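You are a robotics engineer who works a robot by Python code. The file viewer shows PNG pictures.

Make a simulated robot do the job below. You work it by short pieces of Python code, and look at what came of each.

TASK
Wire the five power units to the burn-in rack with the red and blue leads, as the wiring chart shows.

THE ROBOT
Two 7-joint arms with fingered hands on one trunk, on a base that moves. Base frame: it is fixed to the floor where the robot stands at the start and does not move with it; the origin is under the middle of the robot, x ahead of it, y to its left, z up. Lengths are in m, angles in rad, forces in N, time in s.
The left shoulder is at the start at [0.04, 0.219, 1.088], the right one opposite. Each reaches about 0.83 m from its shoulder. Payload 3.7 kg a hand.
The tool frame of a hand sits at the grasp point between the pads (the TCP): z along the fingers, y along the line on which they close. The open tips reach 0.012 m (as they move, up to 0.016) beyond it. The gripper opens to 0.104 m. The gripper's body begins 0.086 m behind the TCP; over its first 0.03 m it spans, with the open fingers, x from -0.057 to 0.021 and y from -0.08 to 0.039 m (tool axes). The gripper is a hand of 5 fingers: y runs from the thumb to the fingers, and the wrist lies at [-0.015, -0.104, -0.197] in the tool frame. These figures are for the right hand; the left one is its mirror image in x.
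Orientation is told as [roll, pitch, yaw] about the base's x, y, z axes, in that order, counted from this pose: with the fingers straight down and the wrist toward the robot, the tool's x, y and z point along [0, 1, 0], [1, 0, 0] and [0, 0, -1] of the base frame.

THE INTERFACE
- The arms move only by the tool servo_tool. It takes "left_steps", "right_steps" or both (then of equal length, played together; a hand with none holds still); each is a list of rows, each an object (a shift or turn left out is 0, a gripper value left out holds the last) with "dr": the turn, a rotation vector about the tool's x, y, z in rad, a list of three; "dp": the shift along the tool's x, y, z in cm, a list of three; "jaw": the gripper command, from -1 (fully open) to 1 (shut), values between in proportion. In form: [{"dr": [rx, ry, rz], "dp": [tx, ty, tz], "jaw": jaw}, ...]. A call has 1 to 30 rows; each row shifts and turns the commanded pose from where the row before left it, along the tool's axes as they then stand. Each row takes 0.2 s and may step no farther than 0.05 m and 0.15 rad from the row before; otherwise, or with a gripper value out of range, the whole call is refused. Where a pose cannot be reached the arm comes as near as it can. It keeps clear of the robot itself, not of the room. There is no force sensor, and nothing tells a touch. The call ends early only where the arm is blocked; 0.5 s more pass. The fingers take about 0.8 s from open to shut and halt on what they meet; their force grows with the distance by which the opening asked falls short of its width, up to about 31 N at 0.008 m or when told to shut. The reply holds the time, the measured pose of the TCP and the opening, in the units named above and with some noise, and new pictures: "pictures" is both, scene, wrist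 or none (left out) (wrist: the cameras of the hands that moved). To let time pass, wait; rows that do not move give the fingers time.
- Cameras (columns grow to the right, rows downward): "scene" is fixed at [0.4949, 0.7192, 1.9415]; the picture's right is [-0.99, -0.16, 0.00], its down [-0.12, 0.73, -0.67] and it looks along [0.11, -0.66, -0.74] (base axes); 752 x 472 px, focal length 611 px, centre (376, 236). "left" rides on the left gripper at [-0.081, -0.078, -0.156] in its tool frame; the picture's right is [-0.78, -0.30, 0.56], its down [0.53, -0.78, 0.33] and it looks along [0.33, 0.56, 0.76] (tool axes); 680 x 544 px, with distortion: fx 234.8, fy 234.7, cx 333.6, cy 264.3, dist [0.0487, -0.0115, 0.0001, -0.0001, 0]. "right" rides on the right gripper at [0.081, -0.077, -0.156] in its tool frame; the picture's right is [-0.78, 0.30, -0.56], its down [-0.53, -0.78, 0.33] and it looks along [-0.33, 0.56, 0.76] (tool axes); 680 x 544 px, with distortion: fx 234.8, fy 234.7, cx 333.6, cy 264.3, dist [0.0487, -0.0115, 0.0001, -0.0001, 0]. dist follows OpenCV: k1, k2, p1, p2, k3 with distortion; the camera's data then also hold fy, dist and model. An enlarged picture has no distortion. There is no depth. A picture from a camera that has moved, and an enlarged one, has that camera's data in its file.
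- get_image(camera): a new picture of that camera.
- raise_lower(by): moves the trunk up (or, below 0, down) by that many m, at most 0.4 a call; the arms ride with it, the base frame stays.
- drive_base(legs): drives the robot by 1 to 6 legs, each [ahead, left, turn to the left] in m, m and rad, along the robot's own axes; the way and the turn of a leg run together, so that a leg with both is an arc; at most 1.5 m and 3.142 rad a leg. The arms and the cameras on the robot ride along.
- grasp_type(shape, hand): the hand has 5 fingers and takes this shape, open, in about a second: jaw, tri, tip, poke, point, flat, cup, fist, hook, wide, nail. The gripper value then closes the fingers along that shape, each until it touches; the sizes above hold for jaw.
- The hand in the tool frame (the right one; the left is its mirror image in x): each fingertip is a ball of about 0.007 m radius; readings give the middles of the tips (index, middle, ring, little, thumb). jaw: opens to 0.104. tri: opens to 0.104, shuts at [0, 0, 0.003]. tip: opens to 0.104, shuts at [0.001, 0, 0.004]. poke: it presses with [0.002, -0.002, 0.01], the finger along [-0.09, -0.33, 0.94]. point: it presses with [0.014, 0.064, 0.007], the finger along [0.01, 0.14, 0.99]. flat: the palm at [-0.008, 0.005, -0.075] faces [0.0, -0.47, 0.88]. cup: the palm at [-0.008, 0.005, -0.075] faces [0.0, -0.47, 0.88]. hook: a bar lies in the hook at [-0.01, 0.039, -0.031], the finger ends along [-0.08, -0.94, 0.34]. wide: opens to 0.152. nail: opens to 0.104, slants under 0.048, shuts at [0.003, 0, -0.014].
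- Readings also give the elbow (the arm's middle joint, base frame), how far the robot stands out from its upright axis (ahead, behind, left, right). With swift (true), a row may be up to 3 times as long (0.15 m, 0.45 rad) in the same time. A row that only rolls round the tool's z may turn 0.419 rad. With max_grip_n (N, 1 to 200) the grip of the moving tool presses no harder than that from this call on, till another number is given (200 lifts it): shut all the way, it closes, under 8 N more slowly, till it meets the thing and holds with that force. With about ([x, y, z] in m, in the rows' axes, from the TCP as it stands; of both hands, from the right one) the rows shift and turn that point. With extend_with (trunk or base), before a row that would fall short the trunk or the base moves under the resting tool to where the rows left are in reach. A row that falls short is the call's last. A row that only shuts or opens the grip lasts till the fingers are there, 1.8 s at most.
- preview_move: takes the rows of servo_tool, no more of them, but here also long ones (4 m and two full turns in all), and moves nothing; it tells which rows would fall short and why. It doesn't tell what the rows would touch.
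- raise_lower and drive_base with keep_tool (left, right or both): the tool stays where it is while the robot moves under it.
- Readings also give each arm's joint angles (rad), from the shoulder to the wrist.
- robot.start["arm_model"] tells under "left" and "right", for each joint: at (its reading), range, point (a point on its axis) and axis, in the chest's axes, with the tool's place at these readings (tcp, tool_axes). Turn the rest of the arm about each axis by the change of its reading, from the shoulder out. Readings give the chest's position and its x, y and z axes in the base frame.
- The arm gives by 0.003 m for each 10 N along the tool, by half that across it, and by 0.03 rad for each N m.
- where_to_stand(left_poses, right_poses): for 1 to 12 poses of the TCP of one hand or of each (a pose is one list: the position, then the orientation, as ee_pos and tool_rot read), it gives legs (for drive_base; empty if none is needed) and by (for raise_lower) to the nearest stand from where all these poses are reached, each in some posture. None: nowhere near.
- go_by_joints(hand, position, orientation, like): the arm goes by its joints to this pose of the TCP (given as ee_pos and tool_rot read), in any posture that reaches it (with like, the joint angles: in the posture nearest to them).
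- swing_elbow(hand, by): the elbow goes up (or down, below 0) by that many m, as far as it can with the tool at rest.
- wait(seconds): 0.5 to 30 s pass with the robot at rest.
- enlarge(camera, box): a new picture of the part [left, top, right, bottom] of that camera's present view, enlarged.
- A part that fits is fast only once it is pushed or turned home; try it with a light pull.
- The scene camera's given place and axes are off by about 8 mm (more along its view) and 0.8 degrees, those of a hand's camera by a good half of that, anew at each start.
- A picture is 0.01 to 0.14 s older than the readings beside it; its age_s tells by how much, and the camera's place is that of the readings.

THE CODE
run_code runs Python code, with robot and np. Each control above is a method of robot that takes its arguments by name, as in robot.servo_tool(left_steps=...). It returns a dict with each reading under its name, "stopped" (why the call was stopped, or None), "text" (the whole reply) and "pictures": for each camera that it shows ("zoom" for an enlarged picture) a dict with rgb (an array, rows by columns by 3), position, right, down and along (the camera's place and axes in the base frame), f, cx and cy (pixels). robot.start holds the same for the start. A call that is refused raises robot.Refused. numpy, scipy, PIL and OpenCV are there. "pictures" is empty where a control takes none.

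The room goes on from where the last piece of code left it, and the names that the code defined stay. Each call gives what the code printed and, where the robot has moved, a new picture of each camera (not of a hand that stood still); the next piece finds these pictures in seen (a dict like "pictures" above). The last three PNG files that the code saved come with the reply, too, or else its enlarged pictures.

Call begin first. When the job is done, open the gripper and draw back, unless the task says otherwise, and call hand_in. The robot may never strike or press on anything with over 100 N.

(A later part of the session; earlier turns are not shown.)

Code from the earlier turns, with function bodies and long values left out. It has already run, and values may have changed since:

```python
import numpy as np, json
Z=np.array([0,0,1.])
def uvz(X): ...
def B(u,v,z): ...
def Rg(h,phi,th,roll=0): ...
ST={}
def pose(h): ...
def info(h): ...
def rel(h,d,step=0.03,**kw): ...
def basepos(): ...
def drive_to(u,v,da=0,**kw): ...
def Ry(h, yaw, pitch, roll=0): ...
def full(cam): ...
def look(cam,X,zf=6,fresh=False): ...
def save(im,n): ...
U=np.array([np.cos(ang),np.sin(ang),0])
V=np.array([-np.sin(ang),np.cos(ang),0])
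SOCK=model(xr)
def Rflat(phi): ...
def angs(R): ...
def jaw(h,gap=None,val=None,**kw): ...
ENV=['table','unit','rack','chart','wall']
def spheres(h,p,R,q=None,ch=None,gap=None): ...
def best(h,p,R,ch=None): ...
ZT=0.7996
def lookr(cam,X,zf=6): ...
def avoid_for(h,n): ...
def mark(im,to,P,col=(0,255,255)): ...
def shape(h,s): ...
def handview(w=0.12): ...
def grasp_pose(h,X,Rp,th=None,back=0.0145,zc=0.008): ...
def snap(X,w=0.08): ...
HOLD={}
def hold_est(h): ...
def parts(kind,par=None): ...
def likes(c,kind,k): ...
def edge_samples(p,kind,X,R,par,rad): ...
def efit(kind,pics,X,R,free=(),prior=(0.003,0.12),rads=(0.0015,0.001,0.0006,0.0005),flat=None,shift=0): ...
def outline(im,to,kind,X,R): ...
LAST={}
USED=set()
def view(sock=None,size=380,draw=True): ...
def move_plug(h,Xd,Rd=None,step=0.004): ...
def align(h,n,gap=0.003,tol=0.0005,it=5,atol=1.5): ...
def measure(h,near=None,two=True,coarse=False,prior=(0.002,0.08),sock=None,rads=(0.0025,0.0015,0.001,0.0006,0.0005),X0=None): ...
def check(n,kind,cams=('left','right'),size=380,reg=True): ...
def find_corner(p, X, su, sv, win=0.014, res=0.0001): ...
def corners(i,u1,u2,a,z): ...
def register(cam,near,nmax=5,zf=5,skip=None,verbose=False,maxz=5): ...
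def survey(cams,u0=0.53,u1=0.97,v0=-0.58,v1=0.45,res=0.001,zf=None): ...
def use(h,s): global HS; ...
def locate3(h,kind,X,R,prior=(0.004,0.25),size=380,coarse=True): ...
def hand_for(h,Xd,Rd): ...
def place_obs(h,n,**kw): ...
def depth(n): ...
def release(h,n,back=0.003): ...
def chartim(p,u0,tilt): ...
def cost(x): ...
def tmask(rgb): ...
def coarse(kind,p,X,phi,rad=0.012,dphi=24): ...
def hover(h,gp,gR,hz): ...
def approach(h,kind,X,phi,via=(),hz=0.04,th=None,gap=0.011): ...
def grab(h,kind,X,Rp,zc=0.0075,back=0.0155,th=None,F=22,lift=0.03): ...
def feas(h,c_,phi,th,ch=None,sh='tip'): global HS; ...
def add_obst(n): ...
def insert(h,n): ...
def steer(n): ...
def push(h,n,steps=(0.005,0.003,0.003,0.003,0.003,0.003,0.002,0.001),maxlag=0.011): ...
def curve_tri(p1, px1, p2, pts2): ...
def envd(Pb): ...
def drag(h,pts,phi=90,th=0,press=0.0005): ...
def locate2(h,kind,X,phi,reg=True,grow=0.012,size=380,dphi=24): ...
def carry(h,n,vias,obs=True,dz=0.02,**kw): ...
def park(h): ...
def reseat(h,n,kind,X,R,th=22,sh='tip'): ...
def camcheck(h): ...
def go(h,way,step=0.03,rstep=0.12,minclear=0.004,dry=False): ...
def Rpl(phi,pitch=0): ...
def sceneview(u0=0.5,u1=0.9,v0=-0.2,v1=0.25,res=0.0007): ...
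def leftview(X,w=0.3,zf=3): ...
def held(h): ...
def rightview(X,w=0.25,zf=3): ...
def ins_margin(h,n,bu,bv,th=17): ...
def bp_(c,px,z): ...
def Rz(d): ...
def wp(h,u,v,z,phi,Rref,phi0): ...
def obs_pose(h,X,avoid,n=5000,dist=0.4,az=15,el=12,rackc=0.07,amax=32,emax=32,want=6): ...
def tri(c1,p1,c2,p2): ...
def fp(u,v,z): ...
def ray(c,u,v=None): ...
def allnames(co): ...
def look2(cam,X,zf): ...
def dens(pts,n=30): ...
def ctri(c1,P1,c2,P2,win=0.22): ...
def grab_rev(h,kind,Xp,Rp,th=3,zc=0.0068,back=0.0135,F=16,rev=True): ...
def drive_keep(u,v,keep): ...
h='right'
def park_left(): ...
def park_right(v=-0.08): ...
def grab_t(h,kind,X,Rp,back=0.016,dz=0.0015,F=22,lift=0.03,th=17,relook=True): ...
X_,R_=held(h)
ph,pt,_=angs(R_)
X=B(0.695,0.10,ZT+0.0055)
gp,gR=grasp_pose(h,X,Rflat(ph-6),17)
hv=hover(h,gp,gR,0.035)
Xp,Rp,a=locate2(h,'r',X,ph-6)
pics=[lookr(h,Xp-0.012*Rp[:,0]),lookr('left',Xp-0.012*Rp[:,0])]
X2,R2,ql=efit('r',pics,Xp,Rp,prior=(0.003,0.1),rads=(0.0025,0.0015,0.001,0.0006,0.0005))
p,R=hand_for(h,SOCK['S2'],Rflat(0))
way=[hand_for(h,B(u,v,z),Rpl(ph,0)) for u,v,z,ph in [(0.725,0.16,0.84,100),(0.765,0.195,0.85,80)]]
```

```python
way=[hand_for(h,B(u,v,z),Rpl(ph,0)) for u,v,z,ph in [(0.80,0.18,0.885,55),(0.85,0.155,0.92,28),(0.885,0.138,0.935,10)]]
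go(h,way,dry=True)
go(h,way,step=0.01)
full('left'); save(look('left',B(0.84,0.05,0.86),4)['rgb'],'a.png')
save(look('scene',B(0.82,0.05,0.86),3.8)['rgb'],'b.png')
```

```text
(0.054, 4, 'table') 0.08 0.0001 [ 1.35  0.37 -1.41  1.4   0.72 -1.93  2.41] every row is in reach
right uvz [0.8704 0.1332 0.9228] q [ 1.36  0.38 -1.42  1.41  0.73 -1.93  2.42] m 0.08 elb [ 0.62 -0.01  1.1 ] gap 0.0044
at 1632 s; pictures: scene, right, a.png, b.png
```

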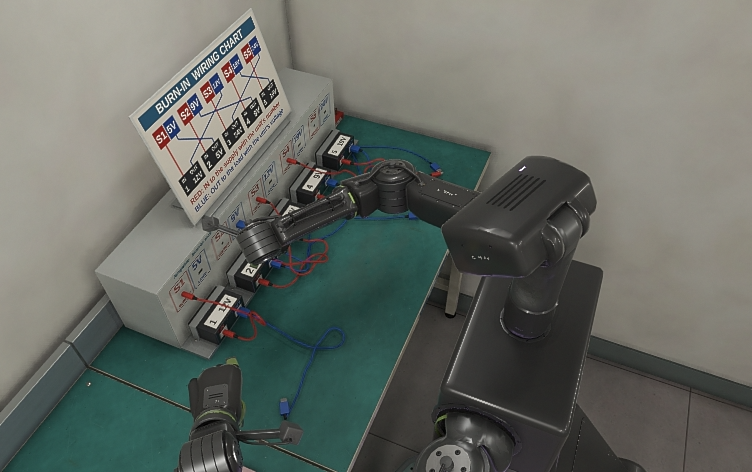

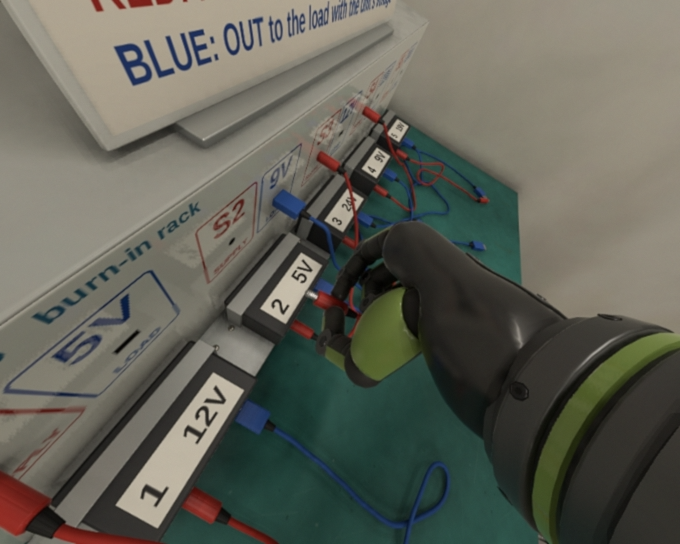

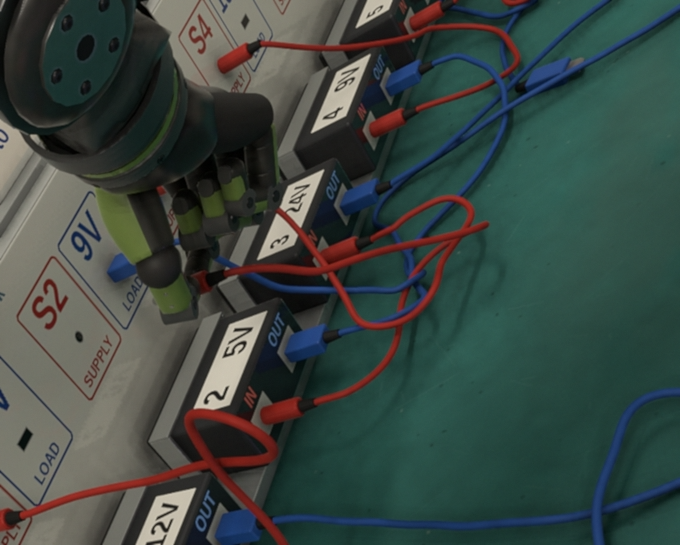

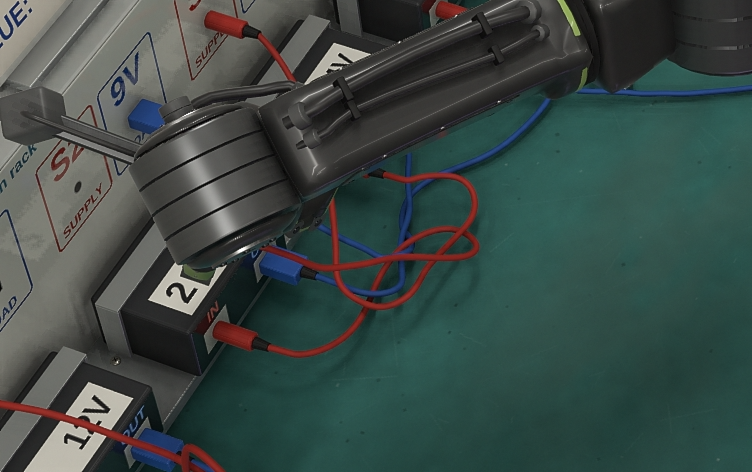

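```python
place_obs(h,'S2',el=8)
way=[hand_for(h,SOCK['S2']-0.055*U+0.004*Z+0.002*V,Rflat(6)),hand_for(h,SOCK['S2']-0.035*U,Rflat(0))]
go(h,way,dry=True); go(h,way,step=0.01)
measure(h,SOCK['S2'],sock='S2',coarse=True); save(np.hstack([view('S2'),view('S2',draw=False)]),'a.png')
save(look('scene',B(0.82,0.05,0.86),3.8)['rgb'],'b.png')
```

```text
1140 12 {'env': 890, 'hand': 74, 'ik': 20, 'margin': 4}
observer [0.8352 0.5811 1.0262] az 16 1.65
left uvz [0.9074 0.4713 0.9014] q [ 0.89  0.71 -1.01  1.07  2.43 -0.64 -0.12] m 0.43 elb [0.52 0.72 1.02] gap 0.0234
(0.044, 2, 'rack') 0.1 0.0002 [ 1.38  0.21 -1.41  1.02  0.71 -1.87  2.4 ] every row is in reach
right uvz [0.9158 0.1312 0.9182] q [ 1.38  0.2  -1.4   1.01  0.7  -1.88  2.4 ] m 0.12 elb [0.63 0.04 1.11] gap 0.0054
tip-sock [-24.   -1.3   2.1] [-1.7  6.2 -0.1] [[65, 38, 41], [41, 30, 42]] tool [18.7 -2.9 -9.3] gap 0.0054
at 1638 s; pictures: scene, right, left, a.png, b.png
```

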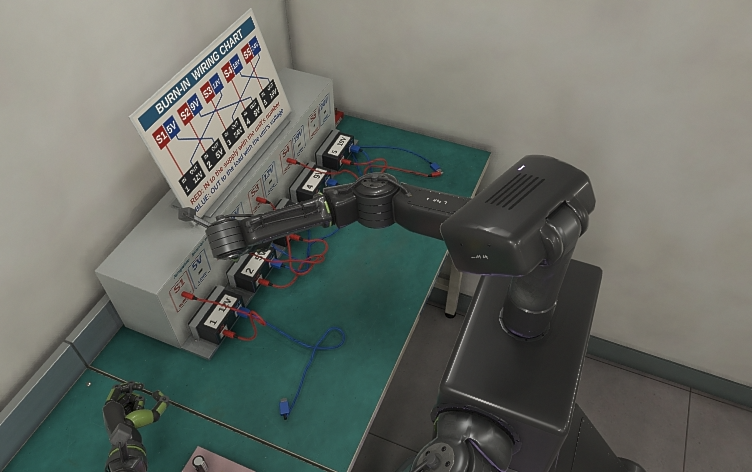

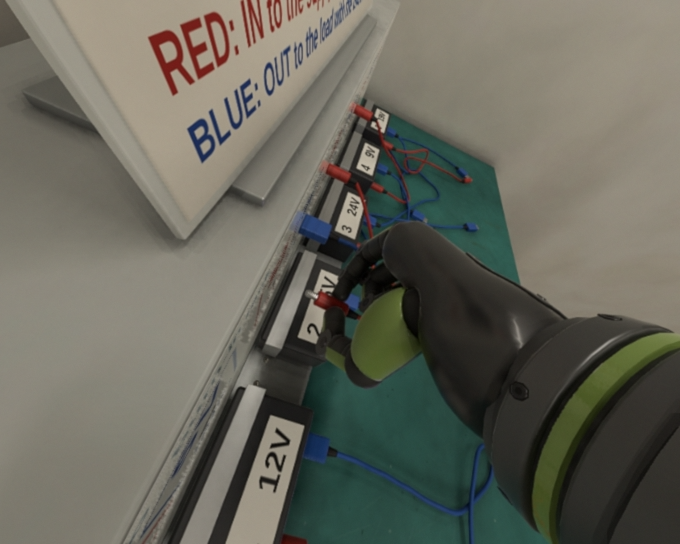

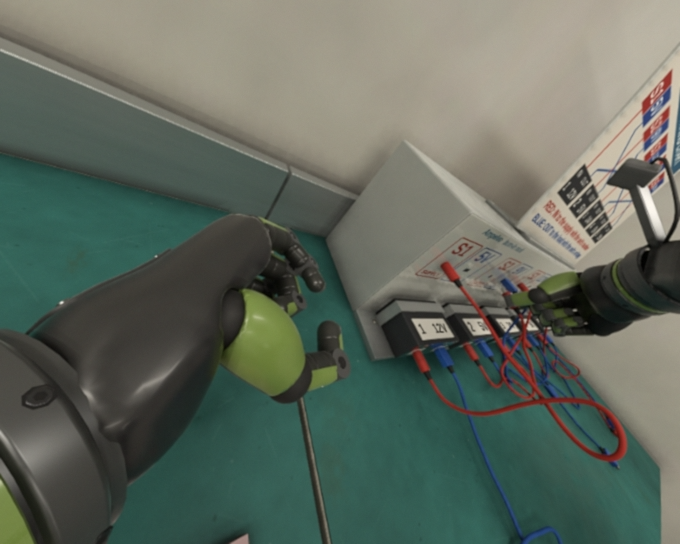

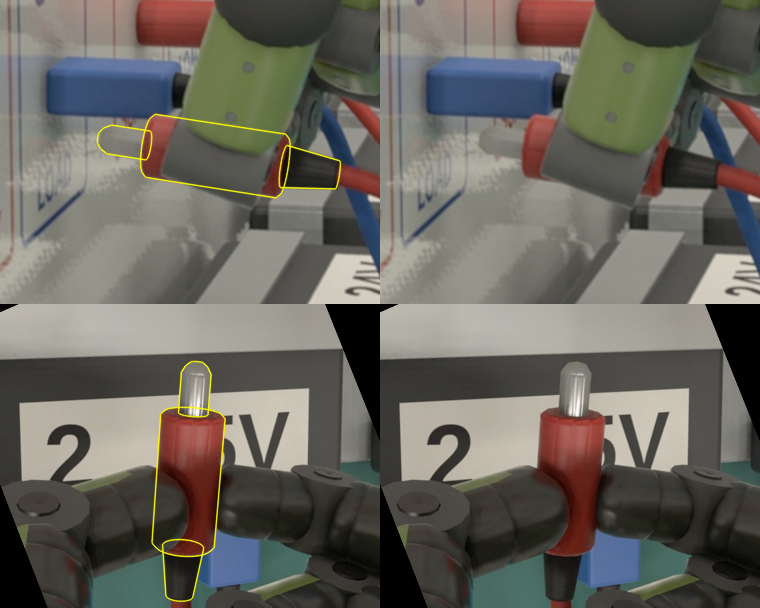

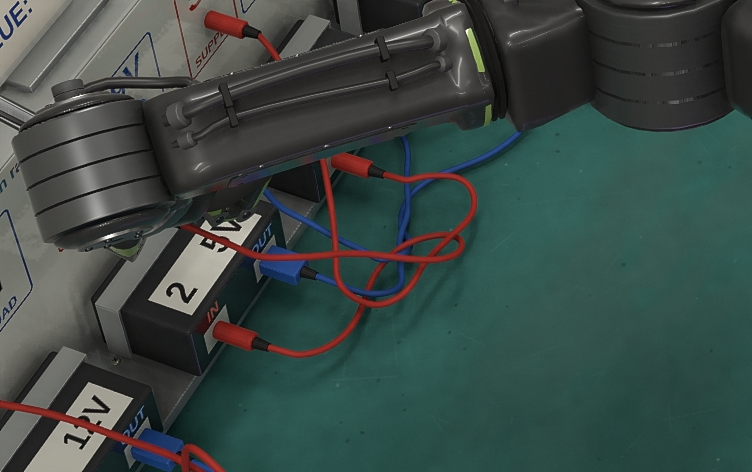

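```python
for pt in (0,2,4):
    for du in (-0.02,0.0):
        p,R=hand_for(h,SOCK['S2']+du*U,Rpl(0,pt)); m,q=best(h,p,R); P,r=spheres(h,p,R,q,gap=0.005); d=envd(P)-r[:,None]
        print(pt,du,angs(R),round(m,2),dict(zip(ENV,np.round(d.min(0),3))))
go(h,[hand_for(h,SOCK['S2']-0.02*U,Rflat(0)),hand_for(h,SOCK['S2']+0.006*U,Rflat(0))],dry=True)
```

```text
0 -0.02 [  -0.5    9.8 -180. ] 0.4 {'table': np.float64(0.126), 'unit': np.float64(0.068), 'rack': np.float64(0.028), 'chart': np.float64(0.032), 'wall': np.float64(0.565)}
0 0.0 [  -0.5    9.8 -180. ] 0.18 {'table': np.float64(0.126), 'unit': np.float64(0.068), 'rack': np.float64(0.008), 'chart': np.float64(0.022), 'wall': np.float64(0.595)}
2 -0.02 [  -0.5   11.8 -180. ] 0.42 {'table': np.float64(0.125), 'unit': np.float64(0.068), 'rack': np.float64(0.028), 'chart': np.float64(0.036), 'wall': np.float64(0.558)}
2 0.0 [  -0.5   11.8 -180. ] 0.27 {'table': np.float64(0.125), 'unit': np.float64(0.068), 'rack': np.float64(0.008), 'chart': np.float64(0.025), 'wall': np.float64(0.576)}
4 -0.02 [  -0.5   13.8 -180. ] 0.43 {'table': np.float64(0.125), 'unit': np.float64(0.067), 'rack': np.float64(0.029), 'chart': np.float64(0.041), 'wall': np.float64(0.552)}
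4 0.0 [  -0.5   13.8 -180. ] 0.34 {'table': np.float64(0.125), 'unit': np.float64(0.067), 'rack': np.float64(0.009), 'chart': np.float64(0.028), 'wall': np.float64(0.575)}
(0.002, 5, 'rack') 0.15 0.0002 [ 1.45 -0.04 -1.41  0.42  0.73 -1.68  2.08] every row is in reach
at 1638 s; pictures: scene
```

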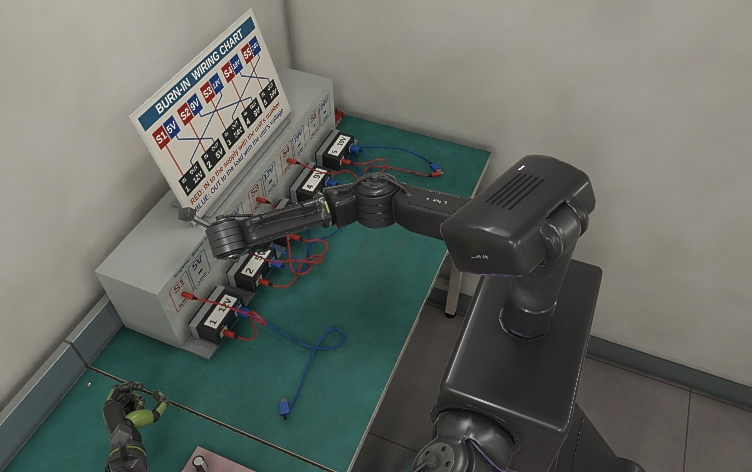

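```python
align(h,'S2',gap=0.012,it=1); print(angs(pose(h)[1])); align(h,'S2',gap=0.006,it=1); print(angs(pose(h)[1])); info(h)
save(np.hstack([view('S2'),view('S2',draw=False)]),'a.png')
```

```text
tip-sock [-12.1   0.4   0.2] [-0.2  0.1 -0.1] [[62, 37, 41], [43, 22, 42]] tool [18.6 -3.  -9.2] gap 0.0054
[ -0.7  10.1 179.9]
tip-sock [-5.3 -0.9 -0.1] [-0.1  0.1 -0. ] [[50, 0, 42], [44, 16, 42]] tool [18.6 -3.  -9.2] gap 0.0054
[ -0.8  10.2 179.8]
right uvz [0.9325 0.1303 0.9185] q [ 1.42  0.09 -1.4   0.74  0.73 -1.82  2.21] m 0.19 elb [0.63 0.08 1.12] gap 0.0054
at 1641 s; pictures: scene, right, a.png
```

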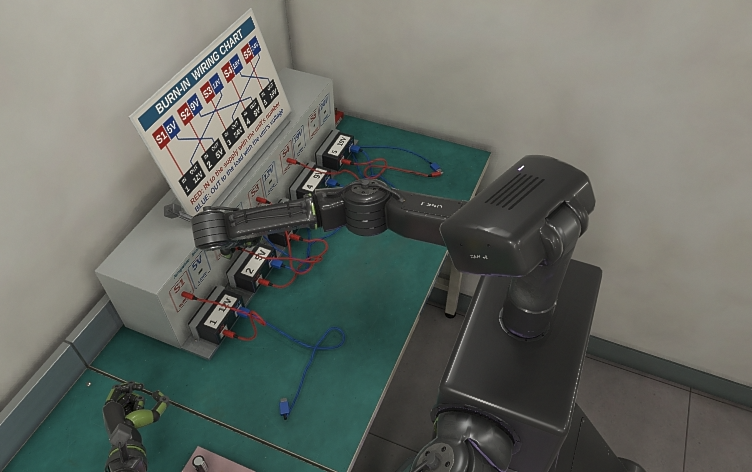

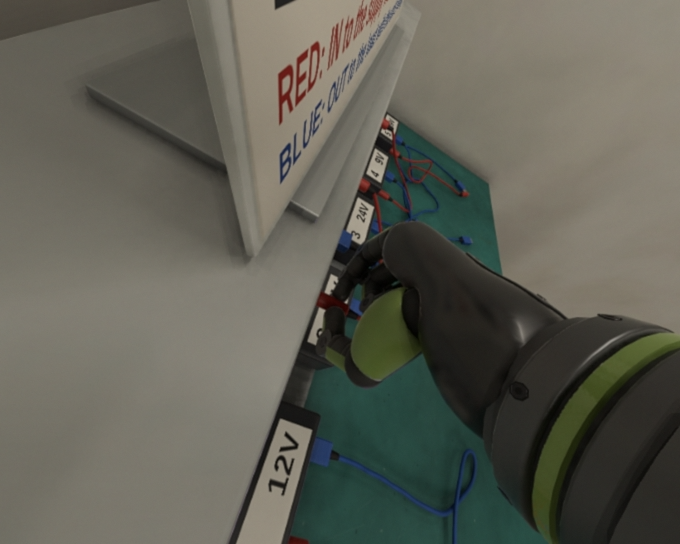

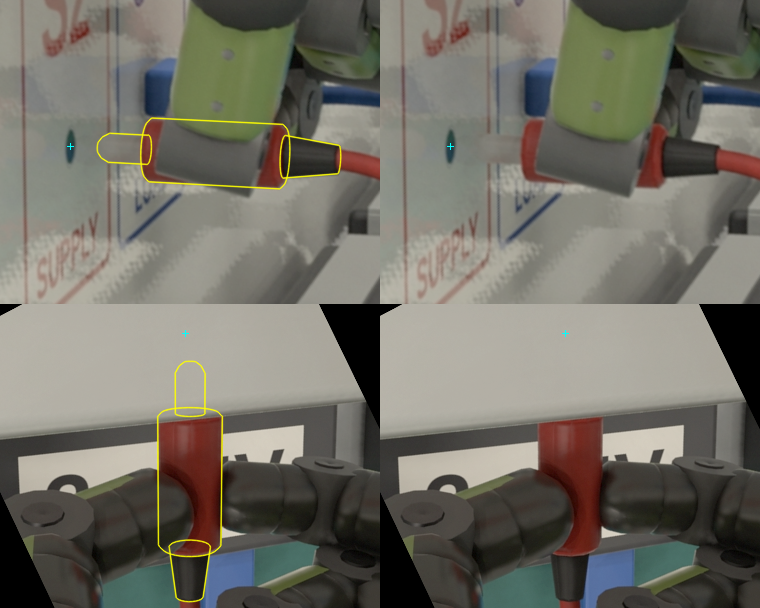

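```python
ok=align(h,'S2'); ims=[view('S2')]
if ok: ok=push(h,'S2'); ims+=[view('S2')]
ims.append(view('S2',draw=False)); save(np.hstack(ims),'a.png'); print('inserted',ok)
if ok: save(release(h,'S2'),'b.png'); add_obst('S2')
```

```text
tip-sock [-3.3  0.8 -0.4] [ 0.4 -0.2 -0. ] [[33, 0, 41], [49, 18, 40]] tool [18.4 -3.2 -8.9] gap 0.0054
tip-sock [-3.1  0.2  0.3] [ 0.3 -0.2 -0. ] [[34, 0, 41], [47, 21, 43]] tool [18.4 -3.1 -9. ] gap 0.0054
tip-sock [1.1 1.2 0.4] [ 2.9 -0.5  0. ] [[18, 0, 40], [45, 17, 44]] tool [17.8 -4.2 -8.8] gap 0.0053
tip-sock [2.7 0.1 0.2] [-3.7 -0.1 -0. ] [[12, 0, 39], [51, 4, 42]] tool [16.1 -2.2 -8.7] gap 0.0047
tip-sock [3.9 0.2 0.2] [-1.4  1.9 -0.1] [[11, 0, 38], [43, 2, 44]] tool [16.1 -3.  -9.8] gap 0.0045
tip-sock [4.8 0.7 0.4] [ 1.6  2.  -0.2] [[10, 0, 38], [50, 3, 46]] tool [15.8 -4.  -9.7] gap 0.0046
tip-sock [8.  1.  0.5] [ 3.1  1.2 -0.3] [[0, 0, 37], [44, 6, 46]] tool [14.9 -4.4 -9.4] gap 0.0045
right reg [] [] [0. 0. 0.] [0. 0. 0.]
tip-sock [ 9.6 -2.  -0.2] [-3.4 -0.6 -0.2] [[0, 0, 23], [49, 5, 41]] tool [13.8 -0.8 -8.4] gap 0.0046
right reg [] [] [0. 0. 0.] [0. 0. 0.]
tip-sock [ 9.5 -0.5  0.2] [-2.7 -0.2 -0.3] [[0, 0, 20], [39, 6, 39]] tool [13.8 -1.  -7.9] gap 0.0046
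home; lag 7.3
inserted True
check S2 front-face [0.1 0.1 0. ] [ 0.2  0.1 -0. ] [[105, 4, 45], [95, 0, 45]]
at 1654 s; pictures: scene, right, a.png, b.png
```

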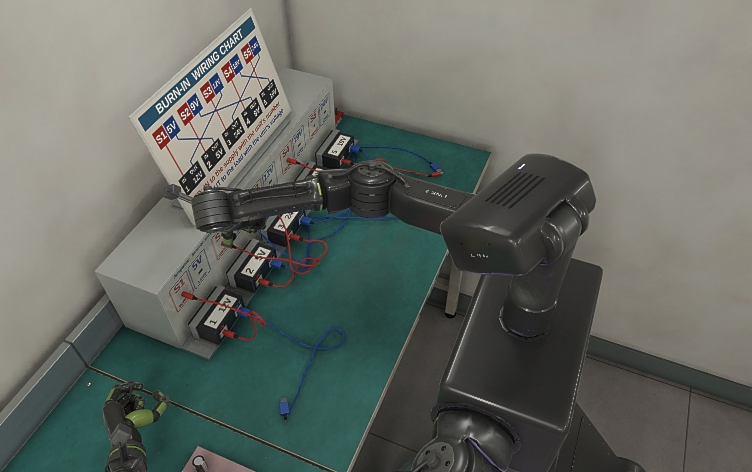

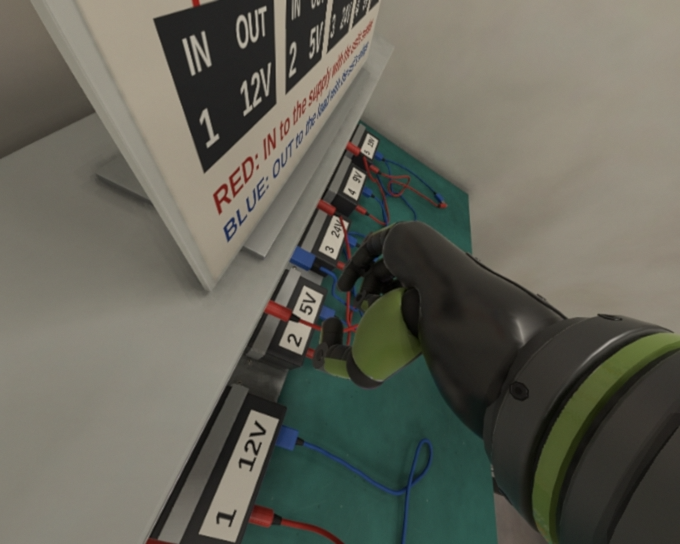

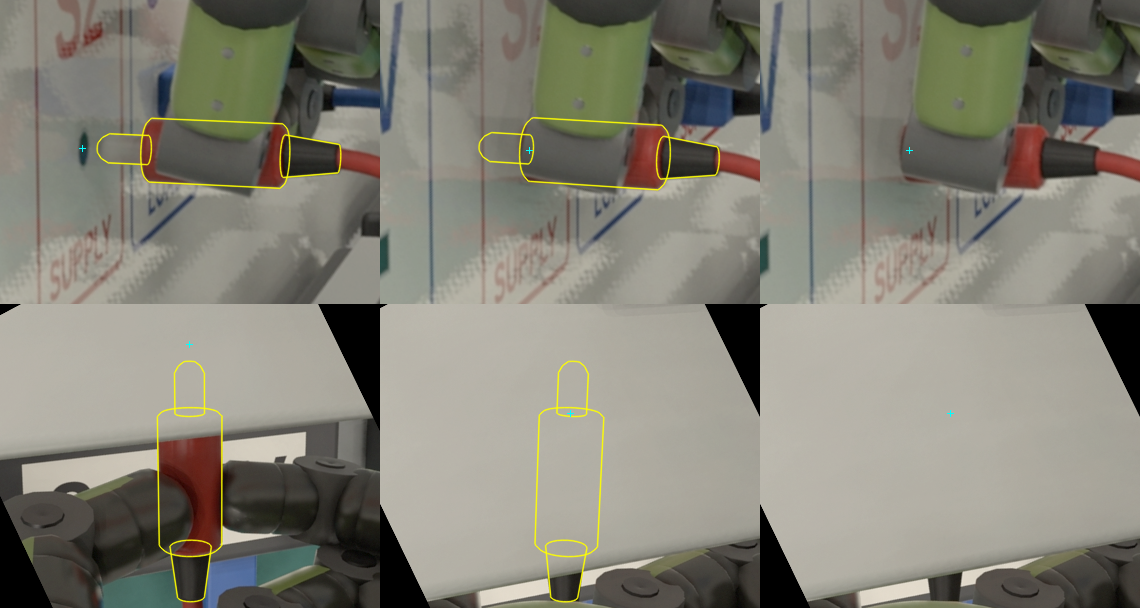

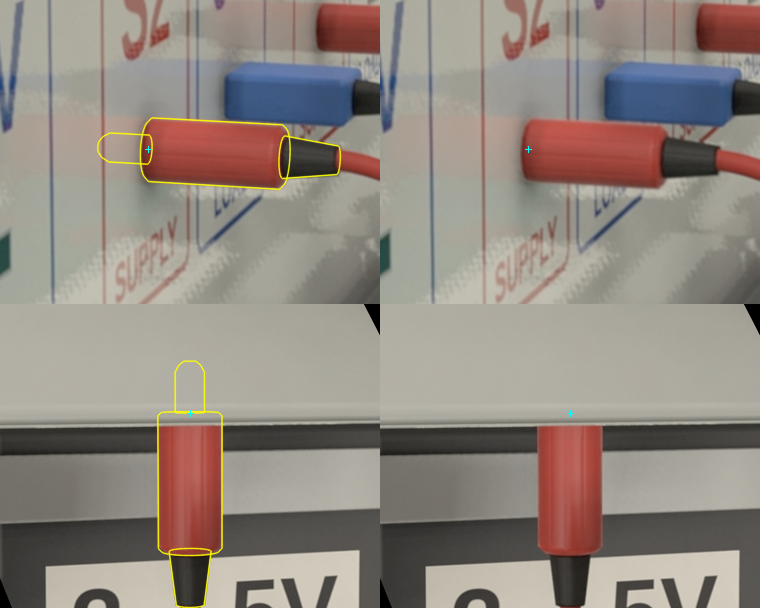

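```python
p,R=pose('right')
go('right',[(p-0.05*U+0.02*Z-0.01*V,Rg(h,12,14)),(B(0.78,0.04,1.01),Ry('right',55,8)),(B(0.68,-0.06,0.99),Ry('right',35,8))])
park_left()
m=survey(['right'],0.53,0.93,-0.30,0.20,0.0005,zf=1.9); save(m,'a.png')
save(look('scene',B(0.81,0.0,0.84),3.8)['rgb'],'b.png')
full('left'); save(look('left',B(0.82,-0.0,0.85),4)['rgb'],'c.png')
```

```text
right uvz [ 0.6804 -0.0603  0.9902] q [ 1.42  1.7  -1.4   2.06  1.83 -0.83 -0.34] m 0.45 elb [ 0.3  -0.24  1.17] gap 0.0241
left uvz [0.7019 0.4202 1.0427] q [ 1.33  1.16 -1.19  2.24  1.48 -0.76  0.13] m 0.28 elb [0.46 0.8  1.14] gap 0.0234
at 1665 s; pictures: scene, right, left, a.png, b.png, c.png
```

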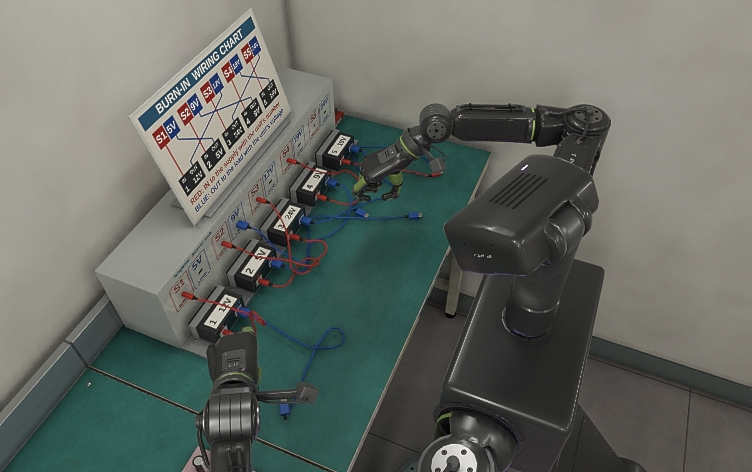

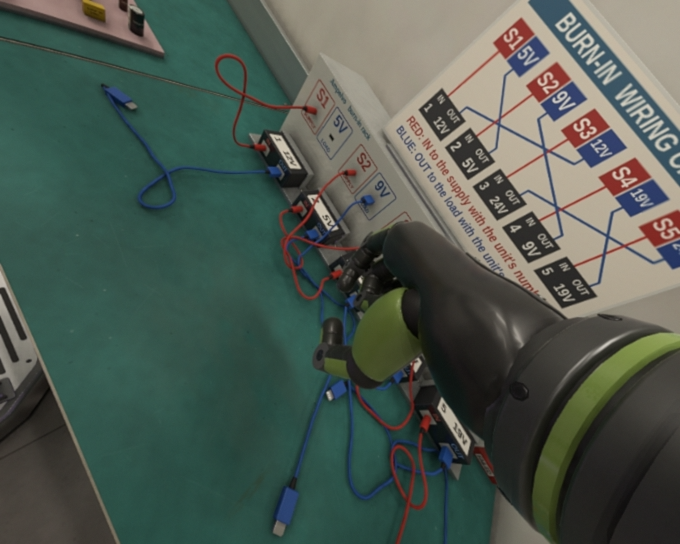

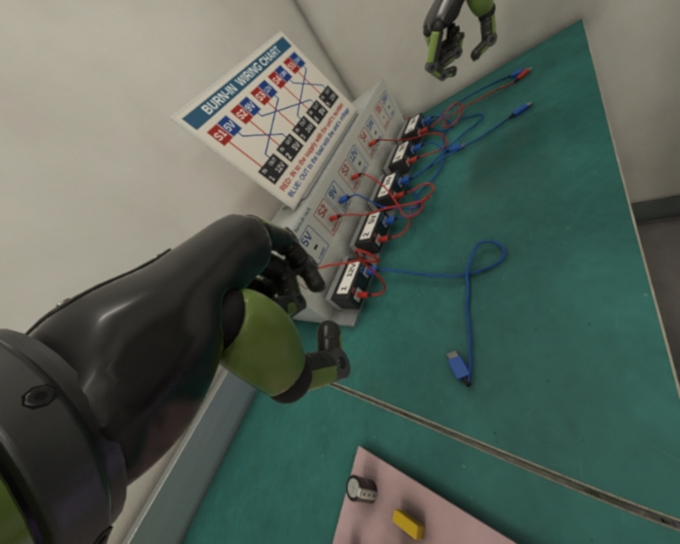

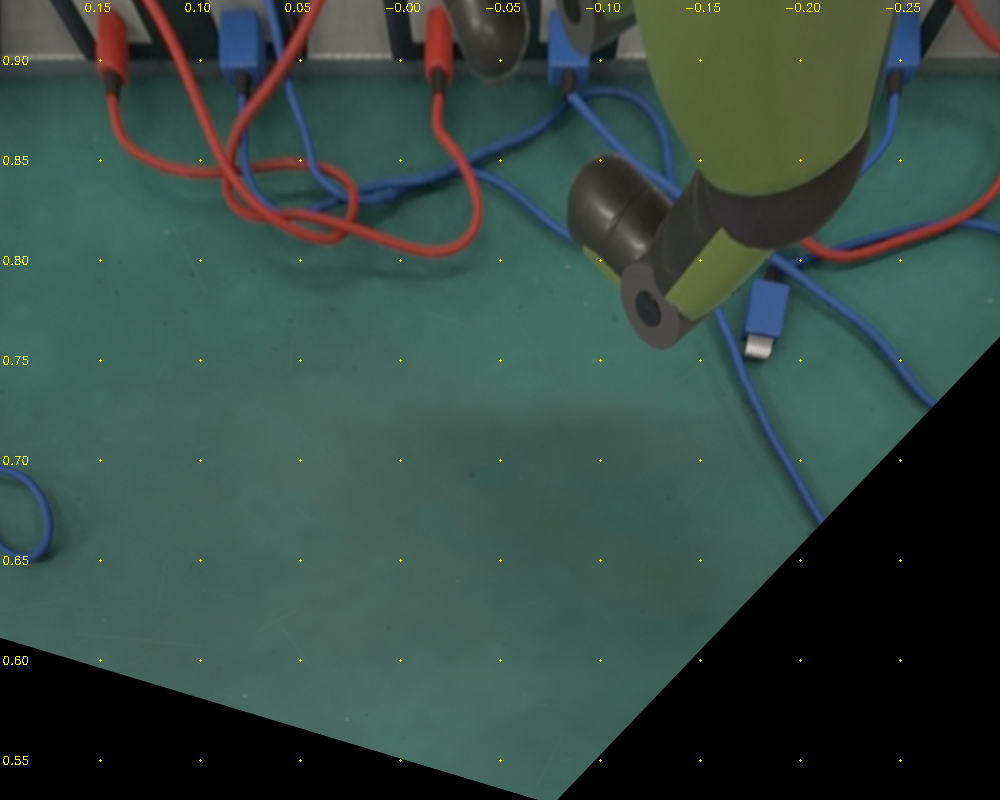

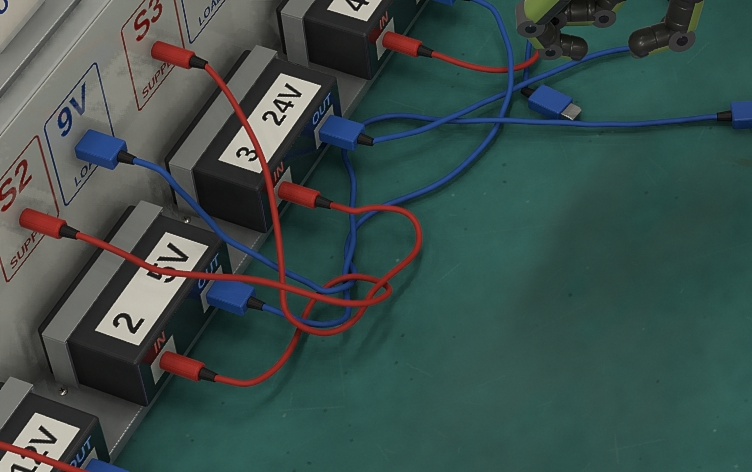

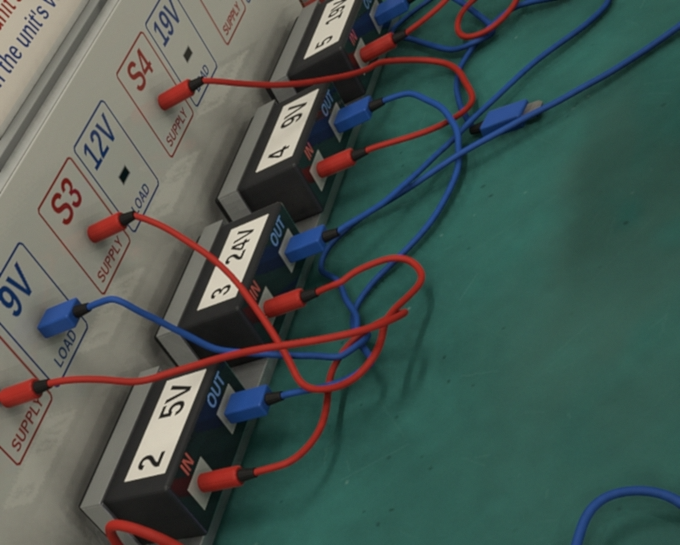

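```python
drive_to(0.26,0.19)
jaw(h,0.029)
X=B(0.630,-0.227,ZT+0.005); gp,gR=grasp_pose(h,X,Rflat(197),17); hv=hover(h,gp,gR,0.035)
way=[(hv+0.10*Z+0.02*V,Rg(h,150,10)),(hv+0.05*Z,gR),(hv,gR)]
go(h,way,dry=True)
go(h,way)
Xp,Rp,a=locate2(h,'b',X,197); save(a,'a.png')
```

```text
base (array([0.2555, 0.1891]), np.float64(0.007385792929299501))
(0.038, 4, 'table') 0.23 0.0001 [ 1.25  1.06 -1.59  1.04  2.12 -1.7  -1.84] every row is in reach
right uvz [ 0.6413 -0.2408  0.8252] q [ 1.23  1.06 -1.57  1.05  2.11 -1.7  -1.83] m 0.31 elb [ 0.47 -0.29  1.1 ] gap 0.0297
located [ 0.6313 -0.2273  0.8046] -152.4 [[129, 13, 15]] 0.85 dz -0.2 [-151.8    1.5   -1.3]
at 1671 s; pictures: scene, right, left, a.png
```

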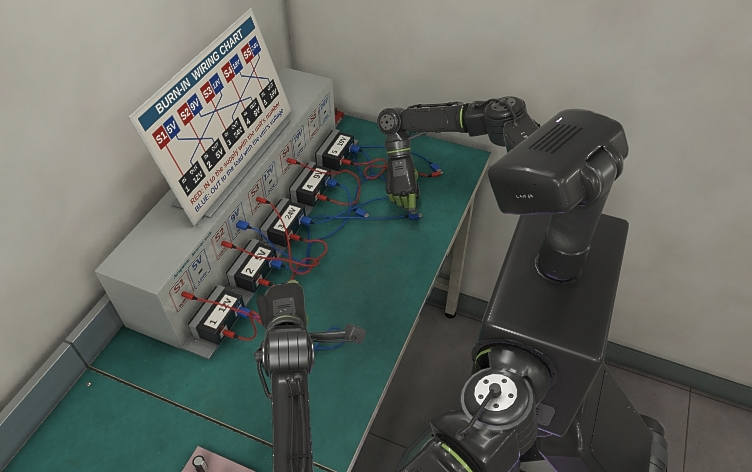

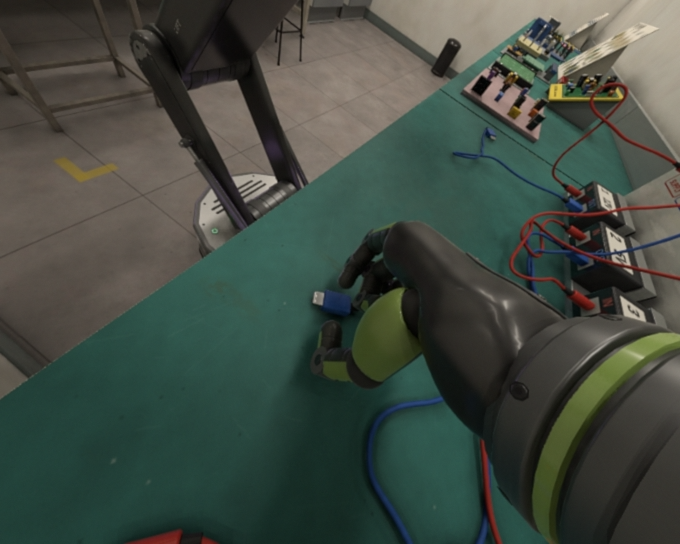

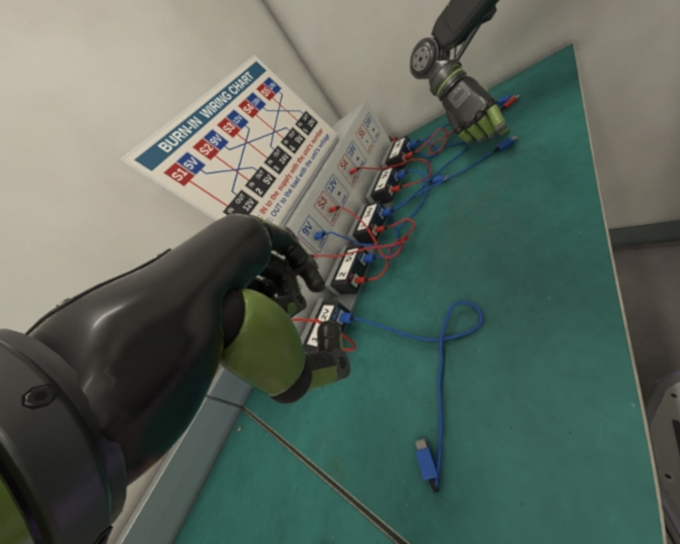

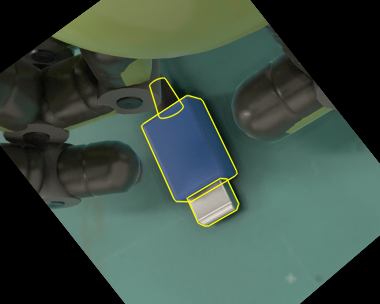

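```python
a=grab(h,'b',Xp,Rp,zc=0.0068,back=0.016,F=22); save(a,'a.png'); X_,R_=held(h); print(uvz(X_),angs(R_))
if ST['right_finger_gap']>0.009:
    way=[hand_for(h,B(u,v,z),Rpl(ph,0)) for u,v,z,ph in [(0.615,-0.17,0.84,196),(0.605,-0.09,0.84,180),(0.61,-0.01,0.838,162)]]
    go(h,way,step=0.012)
    save(look('scene',B(0.77,-0.03,0.82),3.2)['rgb'],'b.png')
```

```text
right reg [] [] [0. 0. 0.] [0. 0. 0.]
located [ 0.6347 -0.2275  0.8046] -152.5 [[113, 35, 37]] 0.84 dz 0.2 [-152.6   -0.4    1.1]
grab z 0.7934 want 0.7914 gap 0.0183 0.011
right reg [] [] [0. 0. 0.] [0. 0. 0.]
plug [ 0.6317 -0.229   0.8319] [-152.    -3.     5.9] [[86, 15, 44]] tool [17.7 -2.1 -5. ] gap 0.011
[ 0.6322 -0.2288  0.83  ] [-152.1   -2.9    5.7]
right uvz [ 0.625  -0.0118  0.8298] q [ 1.15  1.15 -1.59  1.78  2.18 -0.88 -0.93] m 0.68 elb [ 0.44 -0.31  1.11] gap 0.011
at 1681 s; pictures: scene, right, a.png, b.png
```

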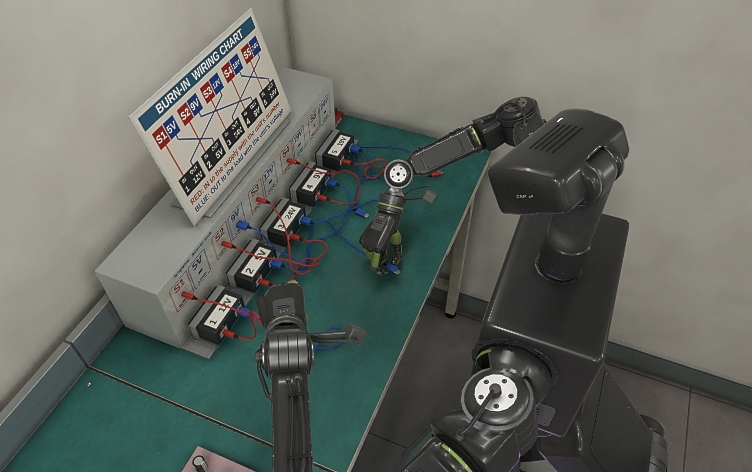

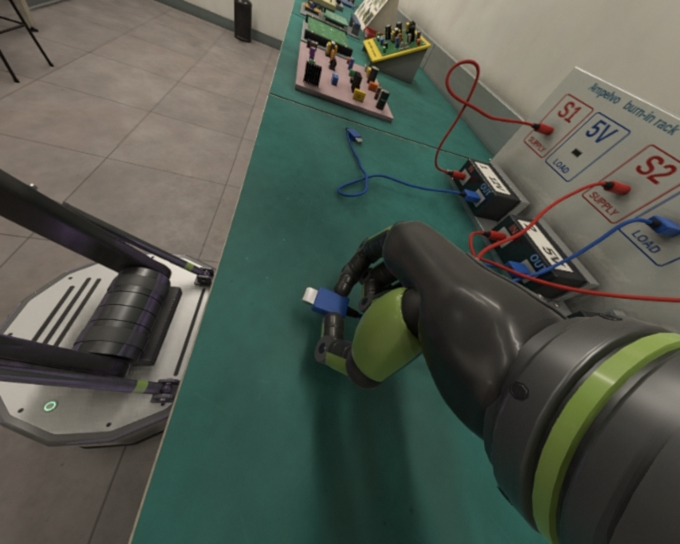

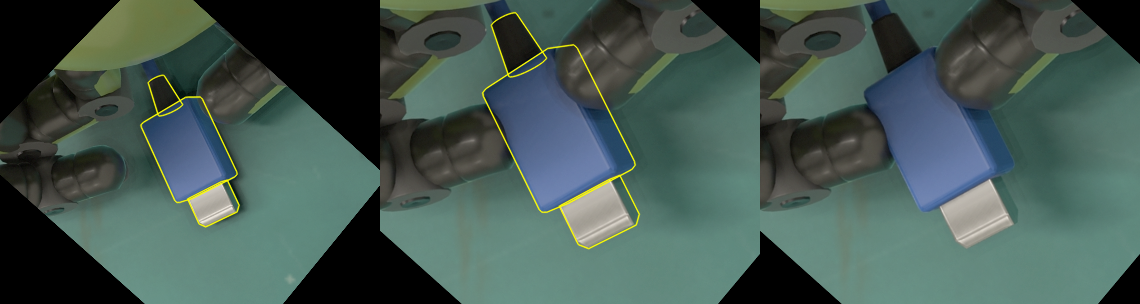

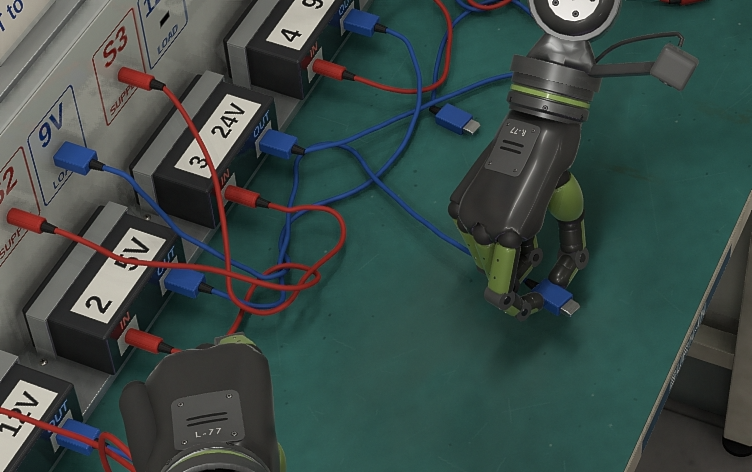

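```python
bp=basepos()[0]
for b in [(0.26,0.33),(0.27,0.34),(0.26,0.36),(0.275,0.35),(0.25,0.38),(0.27,0.37)]:
    out=[]
    for du in (-0.06,-0.03,0):
        p,R=hand_for(h,SOCK['L1']+du*U-B(b[0]-bp[0],b[1]-bp[1],0),Rflat(0)); out.append(round(best(h,p,R)[0],2))
    print(b,out,round(np.hypot(0.55-b[0],max(0,0.41-b[1])),3))
drive_keep(0.235,0.33,'right')
way=[hand_for(h,B(u,v,z),Rpl(ph,0)) for u,v,z,ph in [(0.615,0.06,0.838,148),(0.635,0.13,0.84,132)]]
go(h,way,step=0.01)
save(look('scene',B(0.77,0.03,0.82),3.2)['rgb'],'b.png')
```

```text
(0.26, 0.33) [np.float64(0.33), np.float64(0.3), -1] 0.301
(0.27, 0.34) [np.float64(0.29), np.float64(0.37), np.float64(0.15)] 0.289
(0.26, 0.36) [np.float64(0.32), np.float64(0.4), np.float64(0.11)] 0.294
(0.275, 0.35) [np.float64(0.27), np.float64(0.37), np.float64(0.28)] 0.281
(0.25, 0.38) [np.float64(0.36), np.float64(0.43), np.float64(0.04)] 0.301
(0.27, 0.37) [np.float64(0.29), np.float64(0.39), np.float64(0.3)] 0.283
base (array([0.2365, 0.3283]), np.float64(0.0063857929292995275)) None
right uvz [0.6467 0.122  0.8289] q [ 1.22  1.23 -1.71  1.88  1.94 -0.47 -0.38] m 0.64 elb [ 0.4  -0.18  1.12] gap 0.011
at 1688 s; pictures: scene, right, left, b.png
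```

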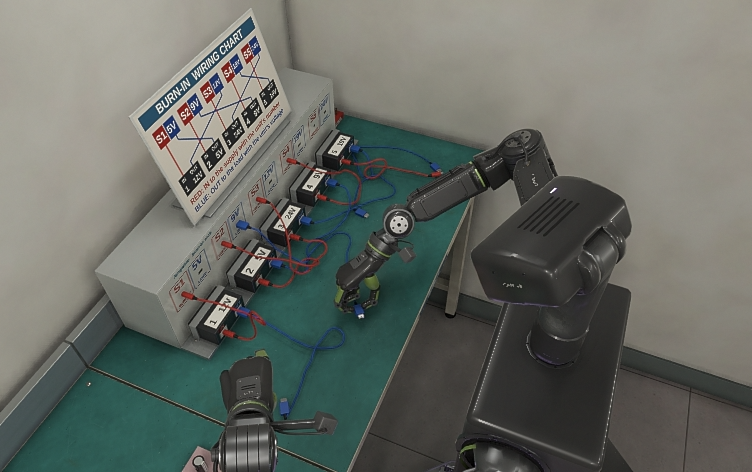

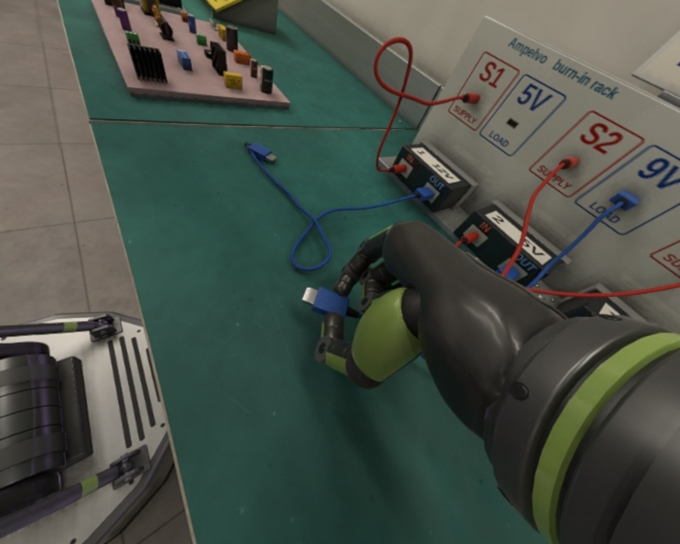

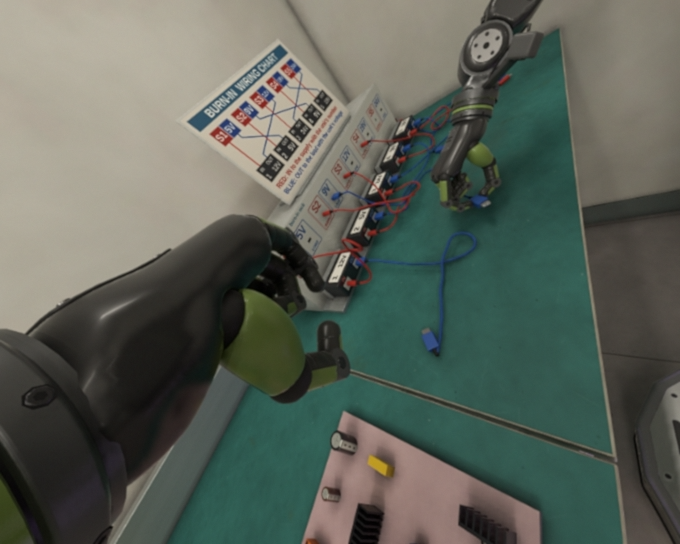

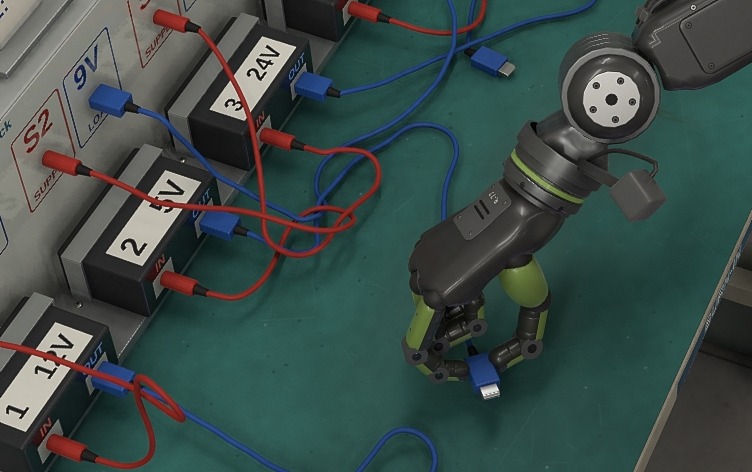

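```python
go('left',[(B(0.68,0.58,1.08),Ry('left',-55,20))])
way=[hand_for(h,B(u,v,z),Rpl(ph,0)) for u,v,z,ph in [(0.66,0.21,0.848,118),(0.69,0.29,0.85,105)]]
go(h,way,dry=True)
go(h,way,step=0.01)
save(look('scene',B(0.78,0.08,0.82),3.2)['rgb'],'b.png')
```

```text
left uvz [0.6795 0.5801 1.0786] q [ 1.28  1.39 -1.04  1.97  2.05 -0.9  -0.5 ] m 0.54 elb [0.35 0.86 1.16] gap 0.0234
(0.04, 2, 'table') 0.49 0.0002 [ 1.06  0.8  -1.52  2.01  0.52 -0.81  1.36] every row is in reach
right uvz [0.6982 0.2775 0.8406] q [ 1.06  0.8  -1.51  2.02  0.52 -0.82  1.36] m 0.50 elb [ 0.48 -0.1   1.05] gap 0.011
at 1694 s; pictures: scene, right, left, b.png
```

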